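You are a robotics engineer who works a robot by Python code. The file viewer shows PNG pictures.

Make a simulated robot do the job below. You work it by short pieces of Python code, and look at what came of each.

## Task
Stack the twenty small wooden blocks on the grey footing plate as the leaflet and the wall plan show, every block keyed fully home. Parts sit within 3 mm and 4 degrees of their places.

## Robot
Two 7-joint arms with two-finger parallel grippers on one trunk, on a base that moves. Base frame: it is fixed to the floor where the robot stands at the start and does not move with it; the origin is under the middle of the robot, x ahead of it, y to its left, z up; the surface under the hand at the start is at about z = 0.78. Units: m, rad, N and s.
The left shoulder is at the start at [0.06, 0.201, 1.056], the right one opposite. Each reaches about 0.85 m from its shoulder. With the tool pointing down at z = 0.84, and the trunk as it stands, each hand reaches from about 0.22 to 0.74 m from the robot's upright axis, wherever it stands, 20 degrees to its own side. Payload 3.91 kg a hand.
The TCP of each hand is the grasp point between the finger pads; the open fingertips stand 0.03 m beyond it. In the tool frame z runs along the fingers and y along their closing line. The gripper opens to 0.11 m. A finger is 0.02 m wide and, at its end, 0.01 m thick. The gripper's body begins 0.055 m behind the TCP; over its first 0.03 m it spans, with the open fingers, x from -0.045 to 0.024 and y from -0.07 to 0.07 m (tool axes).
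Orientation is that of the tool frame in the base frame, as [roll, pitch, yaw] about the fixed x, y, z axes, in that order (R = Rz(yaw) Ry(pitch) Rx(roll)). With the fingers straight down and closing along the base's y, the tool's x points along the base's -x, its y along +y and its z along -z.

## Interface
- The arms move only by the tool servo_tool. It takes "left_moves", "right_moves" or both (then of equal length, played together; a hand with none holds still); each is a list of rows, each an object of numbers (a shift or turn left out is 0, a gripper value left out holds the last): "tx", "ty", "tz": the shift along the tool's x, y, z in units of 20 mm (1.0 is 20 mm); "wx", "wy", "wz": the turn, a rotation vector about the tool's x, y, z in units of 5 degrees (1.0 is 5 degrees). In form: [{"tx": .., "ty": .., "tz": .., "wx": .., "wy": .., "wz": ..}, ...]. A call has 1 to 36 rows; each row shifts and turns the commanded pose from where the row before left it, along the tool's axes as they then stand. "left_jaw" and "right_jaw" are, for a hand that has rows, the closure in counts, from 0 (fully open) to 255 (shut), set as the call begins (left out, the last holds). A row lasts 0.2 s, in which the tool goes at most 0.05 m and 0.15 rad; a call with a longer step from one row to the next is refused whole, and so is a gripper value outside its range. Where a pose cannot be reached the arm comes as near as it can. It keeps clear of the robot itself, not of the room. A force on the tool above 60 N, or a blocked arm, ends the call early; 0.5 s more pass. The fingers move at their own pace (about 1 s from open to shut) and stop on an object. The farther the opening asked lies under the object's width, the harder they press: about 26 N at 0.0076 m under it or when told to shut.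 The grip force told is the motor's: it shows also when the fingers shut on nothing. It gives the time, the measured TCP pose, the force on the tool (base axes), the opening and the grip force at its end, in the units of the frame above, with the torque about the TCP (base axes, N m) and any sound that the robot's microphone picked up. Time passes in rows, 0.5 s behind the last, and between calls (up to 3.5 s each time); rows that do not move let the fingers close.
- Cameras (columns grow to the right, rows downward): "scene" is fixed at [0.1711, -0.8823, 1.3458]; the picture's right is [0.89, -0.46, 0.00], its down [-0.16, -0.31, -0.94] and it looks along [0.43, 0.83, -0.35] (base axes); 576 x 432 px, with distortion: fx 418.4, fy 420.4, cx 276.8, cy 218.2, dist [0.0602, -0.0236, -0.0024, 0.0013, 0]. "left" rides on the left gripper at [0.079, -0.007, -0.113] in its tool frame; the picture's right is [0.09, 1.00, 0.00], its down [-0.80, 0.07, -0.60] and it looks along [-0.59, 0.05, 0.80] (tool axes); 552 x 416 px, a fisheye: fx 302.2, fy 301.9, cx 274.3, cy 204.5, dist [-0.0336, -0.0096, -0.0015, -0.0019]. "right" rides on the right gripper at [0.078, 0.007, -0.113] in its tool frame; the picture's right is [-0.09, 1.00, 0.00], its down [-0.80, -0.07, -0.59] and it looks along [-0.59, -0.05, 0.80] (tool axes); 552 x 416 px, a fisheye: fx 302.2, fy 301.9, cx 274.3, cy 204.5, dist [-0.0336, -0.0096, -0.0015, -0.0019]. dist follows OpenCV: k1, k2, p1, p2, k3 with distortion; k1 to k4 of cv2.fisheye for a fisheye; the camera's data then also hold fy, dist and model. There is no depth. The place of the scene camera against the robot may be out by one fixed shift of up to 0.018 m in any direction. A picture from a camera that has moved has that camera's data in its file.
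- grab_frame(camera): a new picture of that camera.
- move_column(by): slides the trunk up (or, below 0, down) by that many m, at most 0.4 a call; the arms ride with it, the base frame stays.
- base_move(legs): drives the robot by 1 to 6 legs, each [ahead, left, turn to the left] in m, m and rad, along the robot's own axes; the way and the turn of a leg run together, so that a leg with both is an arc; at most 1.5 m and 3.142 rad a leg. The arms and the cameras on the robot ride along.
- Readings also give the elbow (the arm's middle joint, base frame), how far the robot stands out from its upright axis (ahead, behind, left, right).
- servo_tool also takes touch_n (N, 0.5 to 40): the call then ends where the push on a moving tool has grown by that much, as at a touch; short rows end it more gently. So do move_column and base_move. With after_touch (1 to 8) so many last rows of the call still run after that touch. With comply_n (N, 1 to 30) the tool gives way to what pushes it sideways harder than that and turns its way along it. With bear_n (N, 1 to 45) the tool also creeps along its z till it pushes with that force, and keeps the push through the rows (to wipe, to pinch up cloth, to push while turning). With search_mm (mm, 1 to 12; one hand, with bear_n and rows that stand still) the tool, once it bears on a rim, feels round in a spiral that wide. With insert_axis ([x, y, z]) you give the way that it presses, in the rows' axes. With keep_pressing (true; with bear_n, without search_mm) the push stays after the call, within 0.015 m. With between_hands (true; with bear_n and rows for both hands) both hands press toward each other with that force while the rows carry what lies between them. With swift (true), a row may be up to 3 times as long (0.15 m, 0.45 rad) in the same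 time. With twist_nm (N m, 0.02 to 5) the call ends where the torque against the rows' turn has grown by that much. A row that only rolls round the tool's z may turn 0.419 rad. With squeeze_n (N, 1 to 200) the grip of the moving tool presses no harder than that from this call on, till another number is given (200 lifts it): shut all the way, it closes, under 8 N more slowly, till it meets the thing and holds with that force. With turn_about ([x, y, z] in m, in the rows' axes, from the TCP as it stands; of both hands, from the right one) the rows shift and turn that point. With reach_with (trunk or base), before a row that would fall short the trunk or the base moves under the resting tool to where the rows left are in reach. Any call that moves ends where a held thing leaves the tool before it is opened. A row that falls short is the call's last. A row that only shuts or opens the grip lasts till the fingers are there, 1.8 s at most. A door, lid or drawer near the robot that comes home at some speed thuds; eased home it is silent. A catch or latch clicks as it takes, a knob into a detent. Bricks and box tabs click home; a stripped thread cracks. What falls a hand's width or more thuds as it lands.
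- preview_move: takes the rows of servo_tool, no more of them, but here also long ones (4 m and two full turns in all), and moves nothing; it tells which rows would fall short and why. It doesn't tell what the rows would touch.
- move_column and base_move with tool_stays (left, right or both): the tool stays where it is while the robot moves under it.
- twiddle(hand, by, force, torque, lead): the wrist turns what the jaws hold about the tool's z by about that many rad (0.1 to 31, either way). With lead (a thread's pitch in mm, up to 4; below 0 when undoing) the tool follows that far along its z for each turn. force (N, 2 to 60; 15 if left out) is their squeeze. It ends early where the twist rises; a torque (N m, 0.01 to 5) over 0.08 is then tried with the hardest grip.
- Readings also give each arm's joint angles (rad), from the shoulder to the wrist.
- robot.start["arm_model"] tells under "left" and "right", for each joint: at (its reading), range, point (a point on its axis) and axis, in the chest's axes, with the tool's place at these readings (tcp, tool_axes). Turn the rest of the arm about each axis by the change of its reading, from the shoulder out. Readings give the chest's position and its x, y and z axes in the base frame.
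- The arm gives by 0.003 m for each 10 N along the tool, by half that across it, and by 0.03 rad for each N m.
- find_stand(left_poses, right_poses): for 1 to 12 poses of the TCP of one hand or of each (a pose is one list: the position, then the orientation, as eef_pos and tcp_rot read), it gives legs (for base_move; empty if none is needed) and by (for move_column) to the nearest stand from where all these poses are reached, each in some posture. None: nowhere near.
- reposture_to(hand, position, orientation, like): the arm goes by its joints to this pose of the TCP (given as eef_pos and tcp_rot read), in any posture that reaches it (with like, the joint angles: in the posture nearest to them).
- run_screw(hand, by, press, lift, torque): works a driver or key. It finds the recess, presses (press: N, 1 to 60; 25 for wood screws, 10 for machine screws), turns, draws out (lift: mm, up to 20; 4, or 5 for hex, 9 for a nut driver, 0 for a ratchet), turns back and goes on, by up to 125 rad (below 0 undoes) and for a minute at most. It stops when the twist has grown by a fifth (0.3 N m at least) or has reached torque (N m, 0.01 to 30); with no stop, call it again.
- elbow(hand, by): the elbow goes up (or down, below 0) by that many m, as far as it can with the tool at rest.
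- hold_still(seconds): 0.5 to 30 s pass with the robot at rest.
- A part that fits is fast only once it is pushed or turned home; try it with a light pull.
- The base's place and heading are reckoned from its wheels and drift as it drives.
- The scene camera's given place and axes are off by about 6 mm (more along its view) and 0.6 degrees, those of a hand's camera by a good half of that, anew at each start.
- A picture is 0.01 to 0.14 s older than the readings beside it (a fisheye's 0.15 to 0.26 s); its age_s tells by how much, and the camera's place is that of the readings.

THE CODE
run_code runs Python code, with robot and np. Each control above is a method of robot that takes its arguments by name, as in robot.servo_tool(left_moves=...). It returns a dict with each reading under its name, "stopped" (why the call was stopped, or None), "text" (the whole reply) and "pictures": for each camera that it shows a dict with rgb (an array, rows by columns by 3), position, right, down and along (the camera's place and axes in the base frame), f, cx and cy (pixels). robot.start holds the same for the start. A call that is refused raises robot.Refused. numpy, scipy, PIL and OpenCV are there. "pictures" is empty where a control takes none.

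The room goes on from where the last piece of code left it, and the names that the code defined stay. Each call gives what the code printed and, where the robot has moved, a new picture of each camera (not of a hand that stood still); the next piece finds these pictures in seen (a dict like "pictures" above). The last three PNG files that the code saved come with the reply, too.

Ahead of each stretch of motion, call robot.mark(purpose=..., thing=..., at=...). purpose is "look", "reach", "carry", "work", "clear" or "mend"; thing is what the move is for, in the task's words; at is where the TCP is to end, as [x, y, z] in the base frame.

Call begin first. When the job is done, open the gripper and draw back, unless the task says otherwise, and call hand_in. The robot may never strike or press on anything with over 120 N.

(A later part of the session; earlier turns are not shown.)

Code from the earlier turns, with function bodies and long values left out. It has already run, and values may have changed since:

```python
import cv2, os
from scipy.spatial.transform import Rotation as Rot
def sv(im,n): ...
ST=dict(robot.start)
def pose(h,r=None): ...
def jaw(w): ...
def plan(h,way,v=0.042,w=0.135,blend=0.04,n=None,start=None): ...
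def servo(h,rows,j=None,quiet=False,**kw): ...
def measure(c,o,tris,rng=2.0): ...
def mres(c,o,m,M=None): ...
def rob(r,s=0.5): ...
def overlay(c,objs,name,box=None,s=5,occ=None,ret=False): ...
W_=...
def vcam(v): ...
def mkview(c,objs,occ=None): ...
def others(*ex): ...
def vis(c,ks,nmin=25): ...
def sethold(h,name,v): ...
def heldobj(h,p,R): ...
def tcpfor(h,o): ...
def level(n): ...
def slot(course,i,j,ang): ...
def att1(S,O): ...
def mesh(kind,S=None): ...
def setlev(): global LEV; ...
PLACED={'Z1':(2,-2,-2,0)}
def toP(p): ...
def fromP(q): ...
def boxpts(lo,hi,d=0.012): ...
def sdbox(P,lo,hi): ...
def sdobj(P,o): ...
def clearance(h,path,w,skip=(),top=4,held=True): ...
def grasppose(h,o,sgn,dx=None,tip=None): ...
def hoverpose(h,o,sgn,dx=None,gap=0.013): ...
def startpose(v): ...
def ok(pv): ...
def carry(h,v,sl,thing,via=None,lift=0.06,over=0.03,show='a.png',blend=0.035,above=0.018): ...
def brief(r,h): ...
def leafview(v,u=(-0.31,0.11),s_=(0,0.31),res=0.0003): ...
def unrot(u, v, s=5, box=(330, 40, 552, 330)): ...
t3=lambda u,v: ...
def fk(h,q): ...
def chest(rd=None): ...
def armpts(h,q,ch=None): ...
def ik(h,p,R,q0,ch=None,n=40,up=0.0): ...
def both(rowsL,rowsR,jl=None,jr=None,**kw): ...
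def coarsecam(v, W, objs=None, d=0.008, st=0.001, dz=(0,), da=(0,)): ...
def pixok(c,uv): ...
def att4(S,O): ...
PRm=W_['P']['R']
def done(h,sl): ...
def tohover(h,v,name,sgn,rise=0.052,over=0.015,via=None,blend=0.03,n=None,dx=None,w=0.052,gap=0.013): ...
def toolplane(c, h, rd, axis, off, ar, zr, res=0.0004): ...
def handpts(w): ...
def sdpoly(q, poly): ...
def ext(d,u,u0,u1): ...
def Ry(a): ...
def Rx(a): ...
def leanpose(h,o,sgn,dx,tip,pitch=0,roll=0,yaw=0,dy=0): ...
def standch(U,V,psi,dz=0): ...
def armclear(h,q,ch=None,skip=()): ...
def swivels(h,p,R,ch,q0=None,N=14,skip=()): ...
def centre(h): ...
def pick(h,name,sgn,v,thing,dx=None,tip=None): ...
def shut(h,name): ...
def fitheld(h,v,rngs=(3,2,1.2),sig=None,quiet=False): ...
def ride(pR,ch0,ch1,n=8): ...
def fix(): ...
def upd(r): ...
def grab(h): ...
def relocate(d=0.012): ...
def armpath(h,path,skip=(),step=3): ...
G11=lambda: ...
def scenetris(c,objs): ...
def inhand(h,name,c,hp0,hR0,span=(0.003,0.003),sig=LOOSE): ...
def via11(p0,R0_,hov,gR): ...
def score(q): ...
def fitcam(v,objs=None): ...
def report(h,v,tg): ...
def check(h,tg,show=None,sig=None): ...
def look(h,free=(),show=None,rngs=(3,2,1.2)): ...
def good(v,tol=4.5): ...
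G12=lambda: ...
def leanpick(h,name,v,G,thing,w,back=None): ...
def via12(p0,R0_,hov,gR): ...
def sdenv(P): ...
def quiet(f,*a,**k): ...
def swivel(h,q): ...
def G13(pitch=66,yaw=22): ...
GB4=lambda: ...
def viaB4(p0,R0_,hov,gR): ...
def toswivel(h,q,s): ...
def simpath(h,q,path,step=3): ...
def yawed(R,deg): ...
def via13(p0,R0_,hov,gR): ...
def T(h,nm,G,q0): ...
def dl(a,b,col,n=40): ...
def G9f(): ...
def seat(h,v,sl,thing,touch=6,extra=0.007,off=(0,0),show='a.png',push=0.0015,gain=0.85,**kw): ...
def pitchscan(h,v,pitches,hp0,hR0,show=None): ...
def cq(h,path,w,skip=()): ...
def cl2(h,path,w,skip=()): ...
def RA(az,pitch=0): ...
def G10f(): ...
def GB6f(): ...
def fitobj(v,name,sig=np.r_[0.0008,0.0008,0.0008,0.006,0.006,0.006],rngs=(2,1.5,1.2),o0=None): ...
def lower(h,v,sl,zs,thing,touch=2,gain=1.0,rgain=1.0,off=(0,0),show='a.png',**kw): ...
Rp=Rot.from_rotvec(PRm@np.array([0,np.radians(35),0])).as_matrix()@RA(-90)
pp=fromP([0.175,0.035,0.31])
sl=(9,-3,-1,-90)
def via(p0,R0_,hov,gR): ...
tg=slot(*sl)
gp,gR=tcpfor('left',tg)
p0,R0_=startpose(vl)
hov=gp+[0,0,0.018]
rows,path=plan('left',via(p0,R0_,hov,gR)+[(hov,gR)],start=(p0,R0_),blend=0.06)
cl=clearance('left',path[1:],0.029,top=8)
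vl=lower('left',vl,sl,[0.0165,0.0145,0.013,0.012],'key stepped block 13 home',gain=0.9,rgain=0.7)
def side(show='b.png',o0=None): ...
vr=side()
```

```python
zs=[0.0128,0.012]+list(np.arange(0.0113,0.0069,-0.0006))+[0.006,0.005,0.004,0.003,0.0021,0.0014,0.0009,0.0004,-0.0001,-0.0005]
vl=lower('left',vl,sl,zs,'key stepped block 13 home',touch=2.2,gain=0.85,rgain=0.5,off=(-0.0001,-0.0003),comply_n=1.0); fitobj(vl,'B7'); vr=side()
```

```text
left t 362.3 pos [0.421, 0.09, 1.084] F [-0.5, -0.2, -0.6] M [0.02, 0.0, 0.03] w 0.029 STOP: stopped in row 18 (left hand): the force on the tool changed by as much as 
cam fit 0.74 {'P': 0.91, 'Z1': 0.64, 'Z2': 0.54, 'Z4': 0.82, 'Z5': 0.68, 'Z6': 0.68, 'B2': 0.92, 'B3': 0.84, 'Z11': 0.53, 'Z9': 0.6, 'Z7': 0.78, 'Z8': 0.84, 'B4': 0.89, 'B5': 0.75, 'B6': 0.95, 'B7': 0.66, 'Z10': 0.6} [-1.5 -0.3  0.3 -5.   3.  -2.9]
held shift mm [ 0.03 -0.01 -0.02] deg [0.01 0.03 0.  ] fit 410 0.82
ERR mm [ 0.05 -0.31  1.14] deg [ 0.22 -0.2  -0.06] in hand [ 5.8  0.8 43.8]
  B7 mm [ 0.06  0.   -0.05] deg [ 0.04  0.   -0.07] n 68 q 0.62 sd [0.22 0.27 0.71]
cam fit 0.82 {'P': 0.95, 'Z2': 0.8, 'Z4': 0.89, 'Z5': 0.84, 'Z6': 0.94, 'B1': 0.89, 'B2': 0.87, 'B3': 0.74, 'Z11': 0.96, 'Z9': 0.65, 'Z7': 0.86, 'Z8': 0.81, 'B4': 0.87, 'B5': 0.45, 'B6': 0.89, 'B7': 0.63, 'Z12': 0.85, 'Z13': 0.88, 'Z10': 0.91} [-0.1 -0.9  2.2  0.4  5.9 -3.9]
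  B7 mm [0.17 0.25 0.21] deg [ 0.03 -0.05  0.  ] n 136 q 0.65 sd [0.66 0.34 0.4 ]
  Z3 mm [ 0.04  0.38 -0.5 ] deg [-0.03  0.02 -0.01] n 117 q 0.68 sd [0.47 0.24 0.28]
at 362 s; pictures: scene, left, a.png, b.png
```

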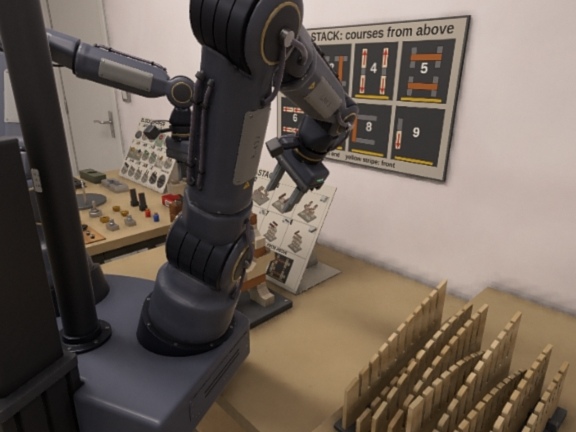

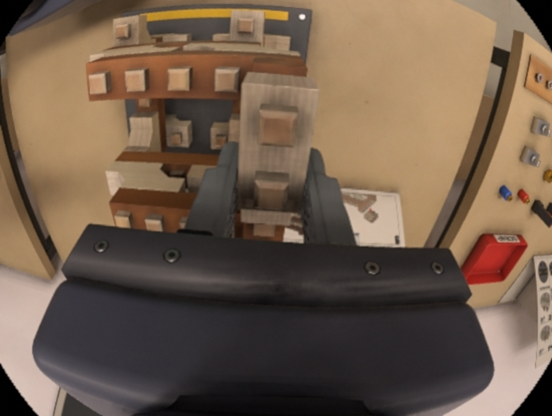

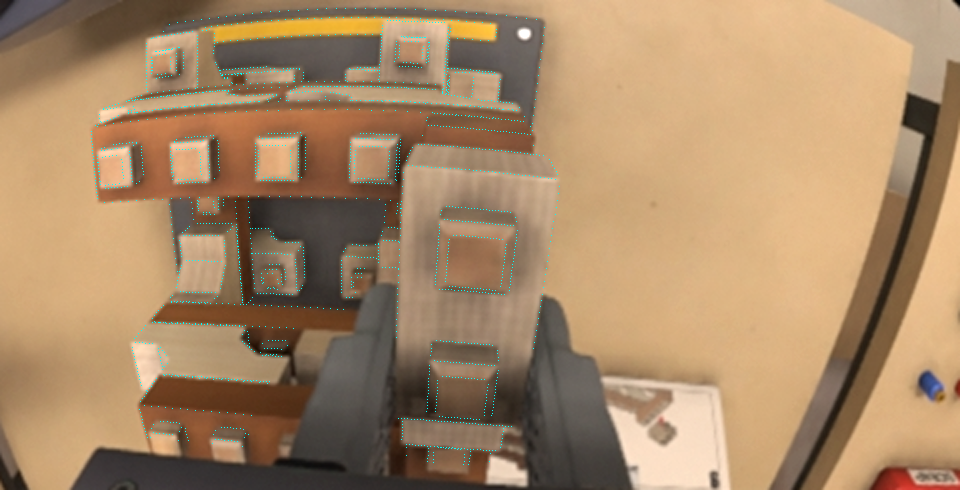

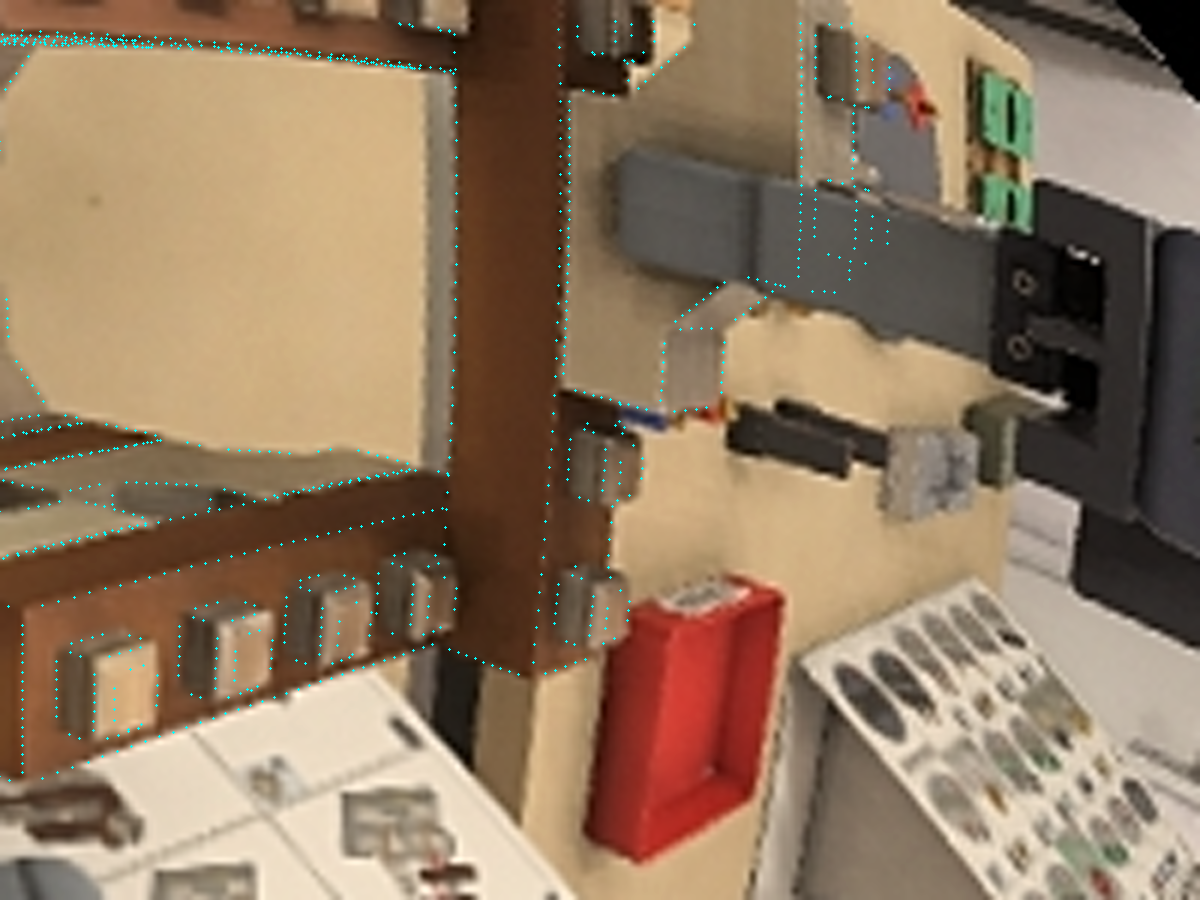

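```python
done('left',sl)
p0,R0_=startpose(vl); Rp=Rot.from_rotvec(PRm@np.array([0,np.radians(-42),0])).as_matrix()@RA(-90); pp=fromP([-0.30,-0.035,0.29])
Rm=(Rot.from_matrix(R0_)*Rot.from_rotvec(Rot.from_matrix(R0_.T@Rp).as_rotvec()*0.45)).as_matrix()
rows,path=plan('left',[(p0+[0,0,0.072],R0_),(fromP([-0.20,-0.03,0.355]),Rm),(pp,Rp)],start=(p0,R0_),blend=0.025,v=0.035); cl=clearance('left',path,0.056); simpath('left',np.array(ST['left_joint angles']),path)
if cl[0][1][0]>0.008 and ok(robot.preview_move(left_moves=rows)):
    robot.mark(purpose='clear',thing='stepped block 13',at=pp.tolist()); r=servo('left',[{},{},{}]+rows,jaw(0.056))
    vl=look('left',[],None); overlay(vcam(vl),list(W_.values()),'a.png',box=(60,0,460,245),s=3)
    vr=look('right',[],None); overlay(vcam(vr),list(W_.values()),'b.png',box=(150,0,520,160),s=4)
```

```text
clear: finger-Z3 12mm@0, finger-B7 26mm@0, finger-B5 44mm@0, body-Z3 52mm@0
  arm: 0:fore-Z3 159 s34 | 3:upper-Z3 215 s35 | 6:upper-Z3 217 s35 | 9:upper-Z3 215 s37 | 10:upper-Z3 215 s37 [ 0.58  0.53  0.53  1.42  0.04  1.57 -0.45]
left t 365.9 pos [0.3532, 0.2907, 1.0869] F [0.5, -0.2, 0.4] M [0.01, 0.04, -0.01] w 0.0561 
cam fit 0.77 {'P': 0.96, 'Z1': 0.64, 'Z2': 0.5, 'Z4': 0.86, 'Z3': 0.79, 'Z6': 0.73, 'B1': 0.85, 'B2': 0.91, 'B3': 0.68, 'Z11': 0.84, 'Z9': 0.55, 'Z7': 0.87, 'Z8': 0.78, 'B4': 0.75, 'B5': 0.68, 'B6': 0.67, 'B7': 0.65, 'Z12': 0.74, 'Z13': 0.81} [-3.2 -0.3 -0.2 -6.7  4.5  3.7]
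cam fit 0.84 {'P': 0.99, 'Z2': 0.69, 'Z4': 0.85, 'Z3': 0.94, 'Z5': 0.84, 'Z6': 0.91, 'B1': 0.93, 'B2': 0.93, 'B3': 0.82, 'Z11': 0.87, 'Z9': 0.57, 'Z7': 0.82, 'Z8': 0.84, 'B4': 0.84, 'B5': 0.45, 'B6': 0.91, 'B7': 0.89, 'Z12': 0.81, 'Z13': 0.62, 'Z10': 0.93} [ 0.3 -0.2  1.5  0.5  4.7 -3.7]
at 366 s; pictures: scene, left, a.png, b.png
```

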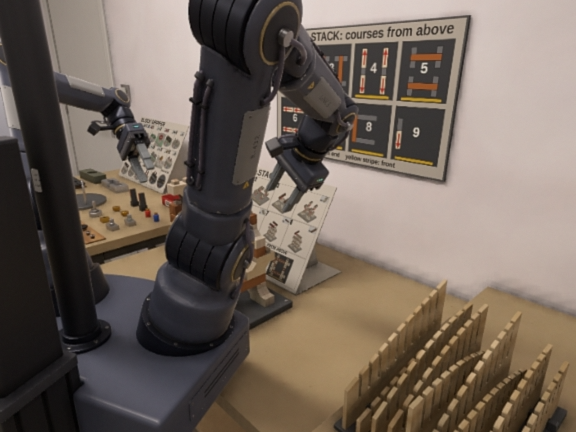

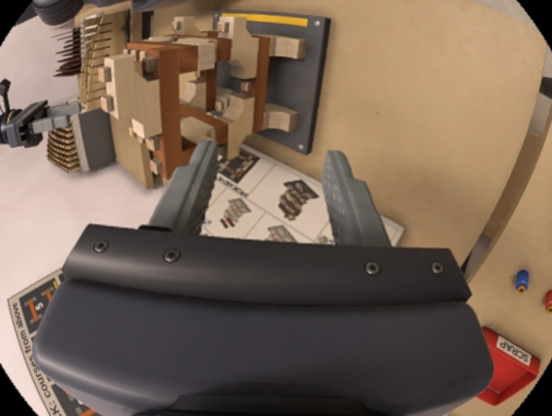

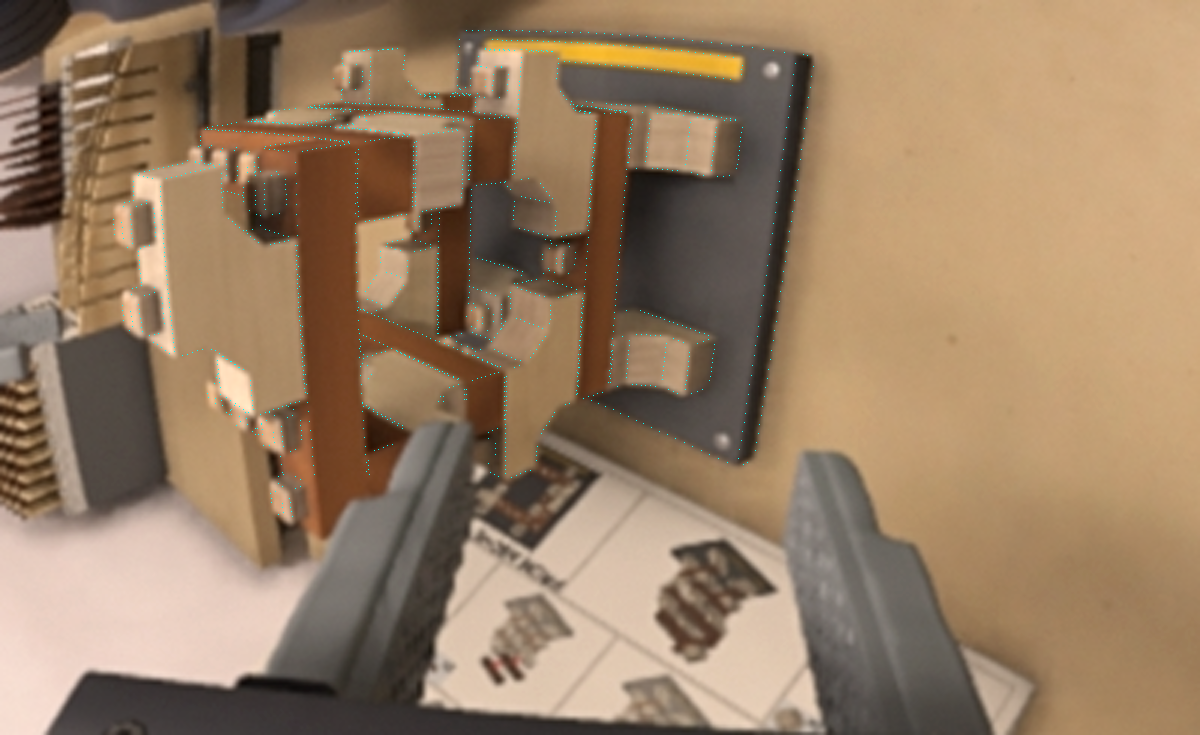

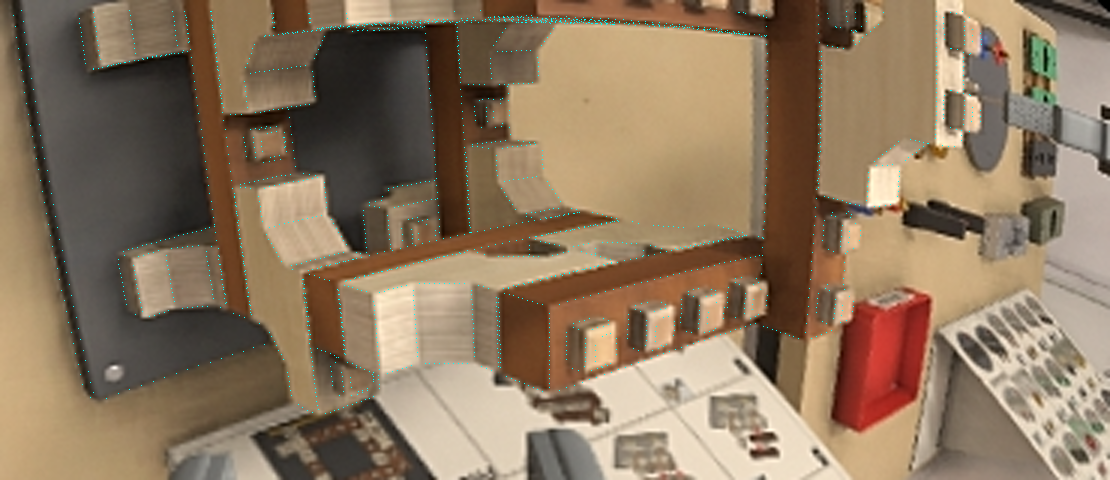

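```python
def fit2(views,name,sig=np.r_[0.003,0.003,0.003,0.02,0.02,0.02],rngs=(2.5,1.5,1.2)):
    o0=slot(*PLACED[name]); x=np.zeros(6); M=mesh(o0['k']); cs=[vcam(v) for v in views]
    def ob(x): return dict(o0,p=o0['p']+PRm@x[:3],R=Rot.from_rotvec(PRm@x[3:]).as_matrix()@o0['R'])
    for rng in rngs:
        o=ob(x); ms=[(c,m) for c in cs if (m:=measure(c,o,scenetris(c,[o]+[W_[k] for k in W_ if k!=name]),rng)) is not None]
        if not ms: print(name,'unseen'); return
        f=lambda x:np.concatenate([rob(mres(c,ob(x),m,M),0.25*rng)*m['w']/0.8 for c,m in ms]+[x/sig])
        for it in range(4):
            r0=f(x); J=np.stack([(f(x+np.eye(6)[i]*1e-6)-r0)/1e-6 for i in range(6)],1); x=x-np.linalg.solve(J.T@J,J.T@r0)
    sd=np.sqrt(np.diag(np.linalg.inv(J.T@J))); print('%-4s'%name,PLACED[name],'mm',(x[:3]*1000).round(1),'deg',np.degrees(x[3:]).round(1),'sd',(sd[:3]*1000).round(1),'n',sum(len(m['w']) for c,m in ms))
print(len(PLACED))
for n in PLACED: fit2([vl,vr],n)
a=np.rot90(np.asarray(vl['c']['rgb'])[0:200,80:350],-1); b=np.rot90(np.asarray(vr['c']['rgb'])[0:200,160:490],1)
a=cv2.resize(np.ascontiguousarray(a),(800,1080),interpolation=cv2.INTER_CUBIC); b=cv2.resize(np.ascontiguousarray(b),(655,1080),interpolation=cv2.INTER_CUBIC)
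sv(np.concatenate([np.clip(a*1.25,0,255).astype(np.uint8),b],1),'a.png')
s0=np.asarray(robot.start['pictures']['scene']['rgb']); sv(cv2.resize(s0[10:190,270:480],None,fx=6,fy=6,interpolation=cv2.INTER_CUBIC),'b.png')
s1=np.asarray(grab('scene')['rgb']); sv(cv2.resize(np.concatenate([s0,s1],1),None,fx=1.5,fy=1.5,interpolation=cv2.INTER_CUBIC),'c.png')
```

```text
20
Z1   (2, -2, -2, 0) mm [0.  0.2 0.4] deg [ 0.3 -0.1 -0.2] sd [1.9 0.5 2.1] n 101
Z4   (2, -2, 2, 0) mm [ 0.1 -0.2  0.3] deg [ 0.1  0.  -0.1] sd [0.9 0.4 0.5] n 106
Z6   (2, 2, 2, 180) mm [ 0.3 -0.2  0.4] deg [ 0.1 -0.1  0.3] sd [0.8 0.4 0.8] n 115
Z5   (2, 2, -2, 180) mm [ 0.5 -0.1 -0.1] deg [-0.4 -0.1  0.3] sd [1.  0.4 2.6] n 64
B1   (3, -2, 0, 90) mm [0.1 0.  0.1] deg [ 0.  -0.3 -0. ] sd [0.3 0.4 0.2] n 193
B2   (3, 2, 0, -90) mm [ 0.5 -0.6  0.1] deg [ 0.2 -0.5  0.2] sd [0.3 0.5 0.3] n 177
Z7   (4, 2, 2, 90) mm [ 0.1 -0.4 -0.2] deg [-0.3 -0.6 -0.1] sd [0.3 0.3 0.4] n 193
Z8   (4, 2, -2, -90) mm [ 0.5 -0.2 -0.2] deg [ 0.  -0.9  0.2] sd [0.4 0.4 0.5] n 105
Z11  (4, -2, -2, -90) mm [-0.1  0.3 -0.4] deg [ 0.3  0.2 -0. ] sd [0.4 0.3 0.3] n 167
Z12  (4, -2, 2, 90) mm [-0.1 -0.   0. ] deg [ 0.2  0.5 -0.2] sd [0.5 0.3 0.4] n 154
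B3   (5, 0, -2, 0) mm [ 0.7 -0.2  0.3] deg [-0.3 -0.2  0. ] sd [1.  0.2 0.5] n 147
B4   (5, 0, 2, 180) mm [ 0.3 -0.1  0.3] deg [-0.  -0.2 -0.1] sd [0.7 0.3 0.4] n 165
Z13  (6, -2, 2, 180) mm [-0.3 -0.2 -0.1] deg [-0.9  0.3 -0.2] sd [0.7 0.3 0.5] n 87
Z2   (6, -2, -2, 180) mm [ 1.3  0.  -0.5] deg [-0.8  0.3  0.1] sd [1.3 0.2 1. ] n 118
Z9   (6, 1, -2, 180) mm [0.6 0.4 0.6] deg [-0.7 -0.1 -0.2] sd [1.5 0.2 2. ] n 109
Z10  (6, 1, 2, 180) mm [ 0.9 -0.6  1.2] deg [-0.5 -0.3 -0.3] sd [0.8 0.4 1.3] n 151
B6   (7, -1, 2, 0) mm [0.2 0.1 0.1] deg [ 0.5 -0.  -0.3] sd [0.6 0.2 0.4] n 269
B5   (7, -1, -2, 180) mm [ 3.6  0.7 -2.4] deg [ 0.2 -0.3 -0.1] sd [1.1 0.2 0.6] n 176
B7   (8, -3, 0, 90) mm [0.1 0.4 0. ] deg [ 0.1 -0.2 -0.2] sd [0.5 0.2 0.1] n 278
Z3   (9, -3, -1, -90) mm [-0.2  0.3 -0. ] deg [ 0.2 -0.2 -0.3] sd [0.4 0.2 0.1] n 320
at 366 s; pictures: a.png, b.png, c.png
```

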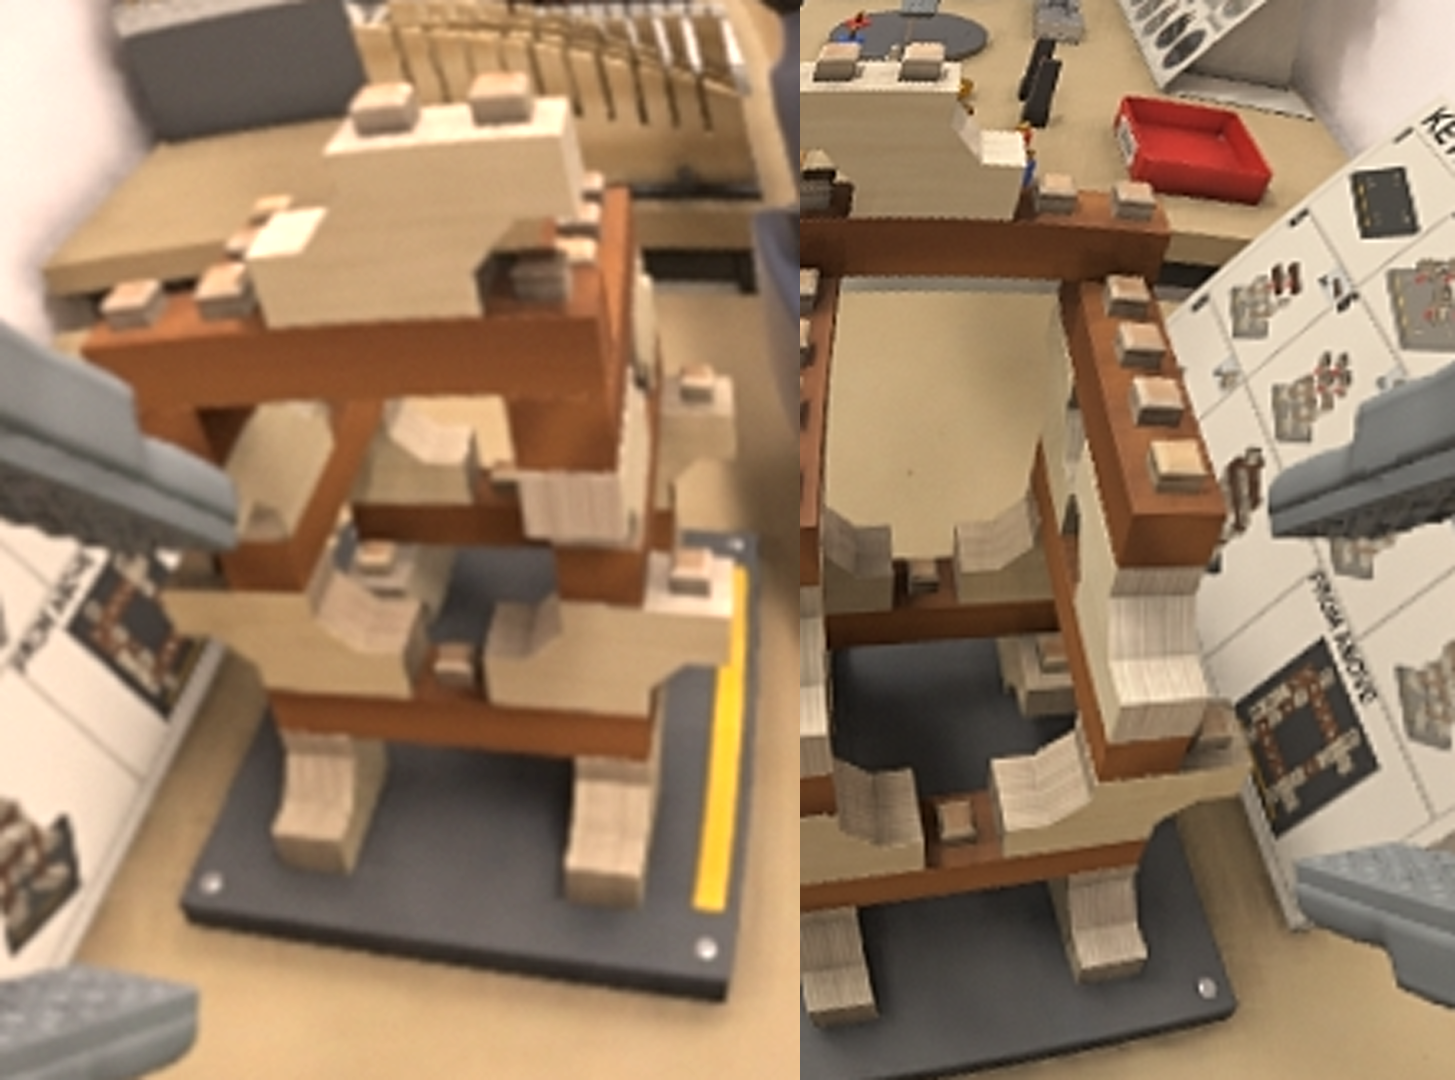

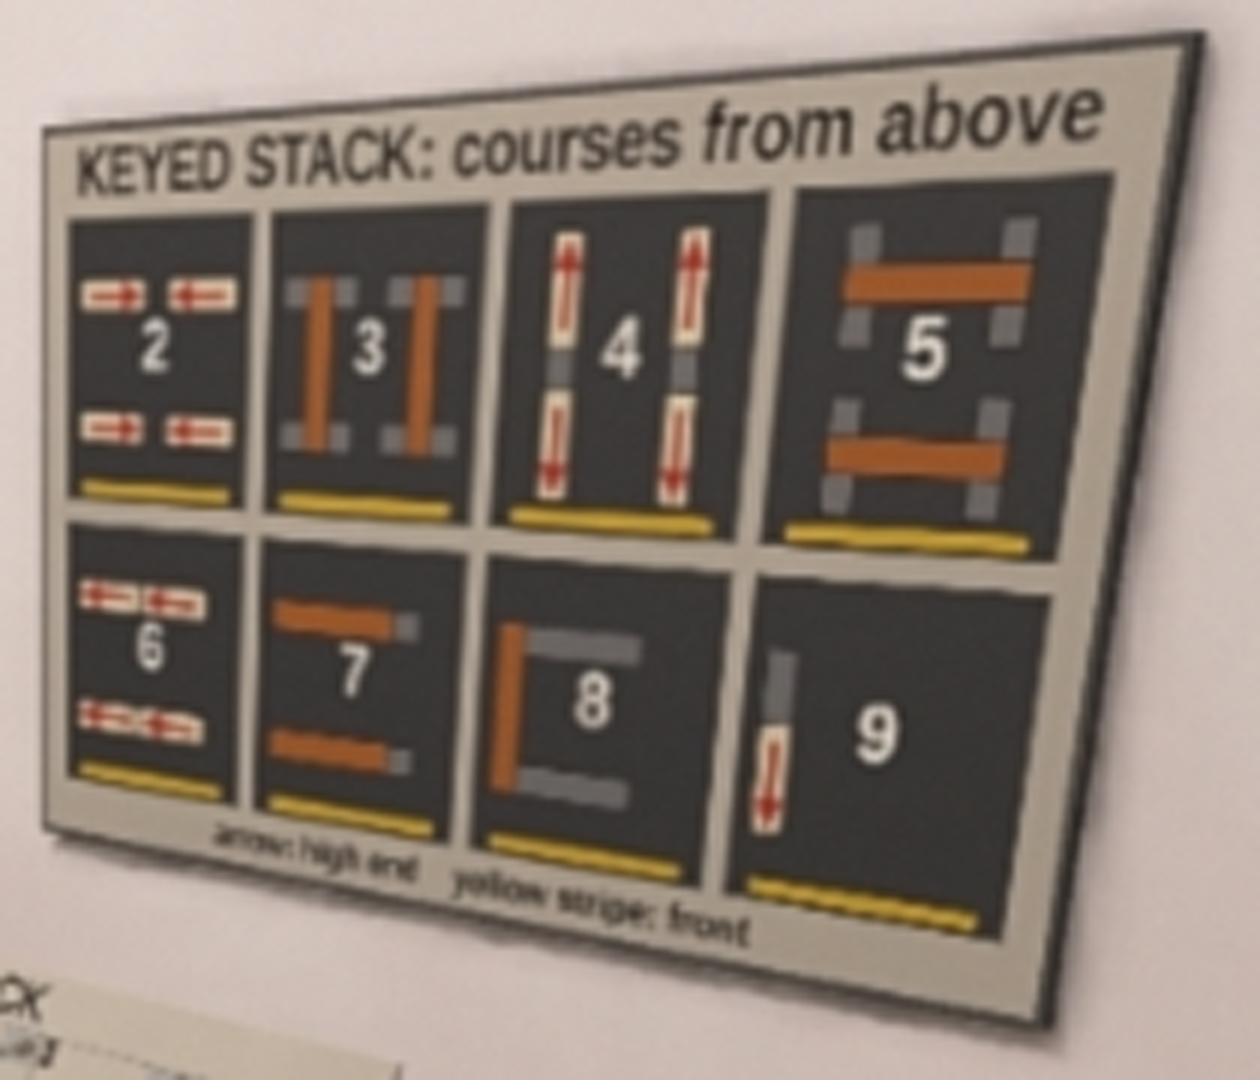

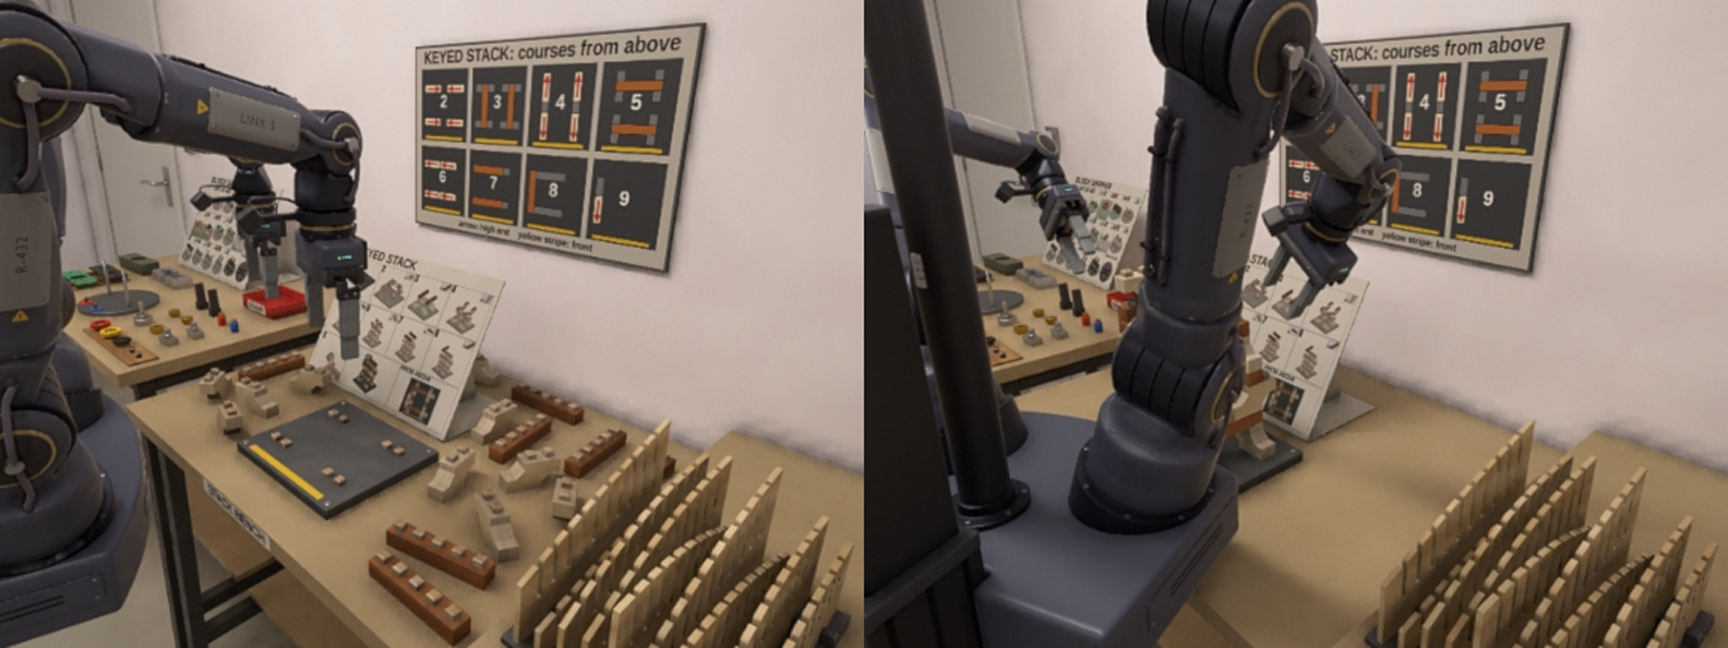

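```python
fit2([vl],'B5'); fit2([vr],'B5'); fit2([vl],'B5',rngs=(1.5,1.2))
i1=overlay(vcam(vl),[W_['B5'],W_['B7'],W_['Z2'],W_['Z9']],None,box=(115,25,225,85),s=9,occ=list(W_.values()),ret=True)
i2=overlay(vcam(vr),[W_['B5'],W_['B7']],None,box=(320,0,430,30),s=9,occ=list(W_.values()),ret=True)
sv(np.concatenate([i1,i2],0),'a.png')
for h in('left','right'): print(h,ST[h+'_grip_width'],cq(h,[pose(h)],ST[h+'_grip_width']))
```

```text
B5   (7, -1, -2, 180) mm [ 0.1  0.5 -0.5] deg [1.1 0.1 0.3] sd [2.2 0.4 1.1] n 113
B5   (7, -1, -2, 180) mm [ 0.5  0.7 -0.5] deg [-0.7  0.1 -0.4] sd [3.  0.2 3. ] n 88
B5   (7, -1, -2, 180) mm [ 0.1  0.5 -0.5] deg [1.1 0.1 0.3] sd [2.2 0.4 1.1] n 113
left 0.0561 finger-Z3 148, finger-B7 157, finger-B5 167, finger-Z2 179
right 0.0498 finger-B6 121, finger-Z10 138, finger-B5 143, finger-Z9 160
at 366 s; pictures: a.png
```

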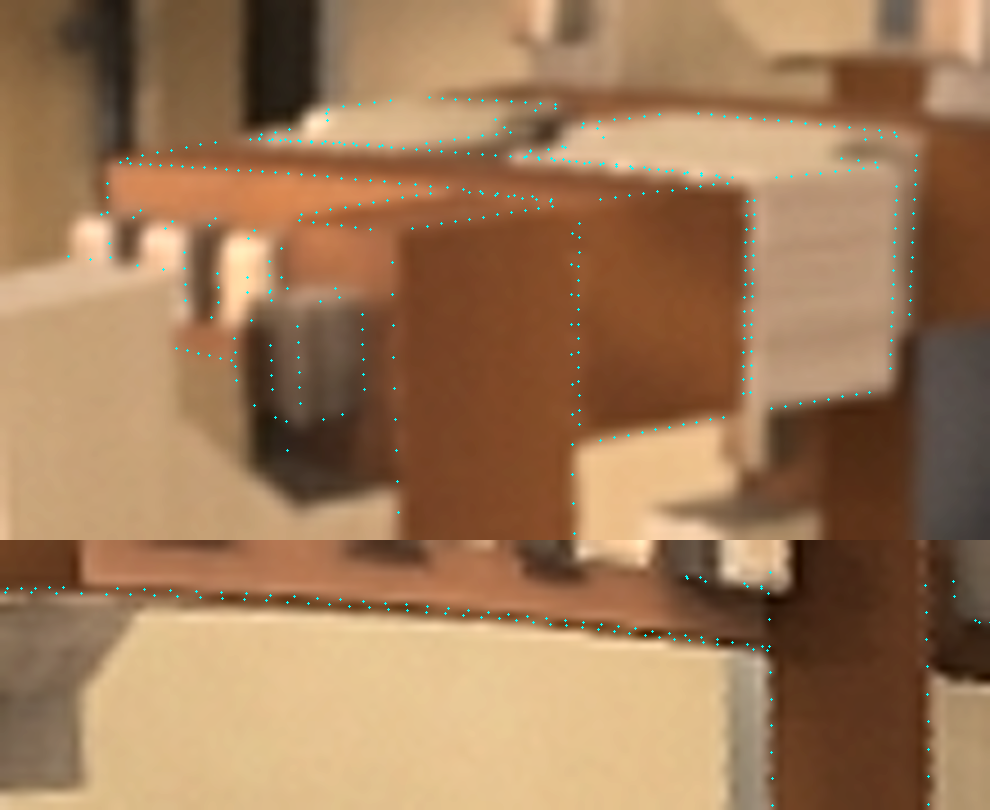

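Request:
hand_in()

```text
Handed in.
```

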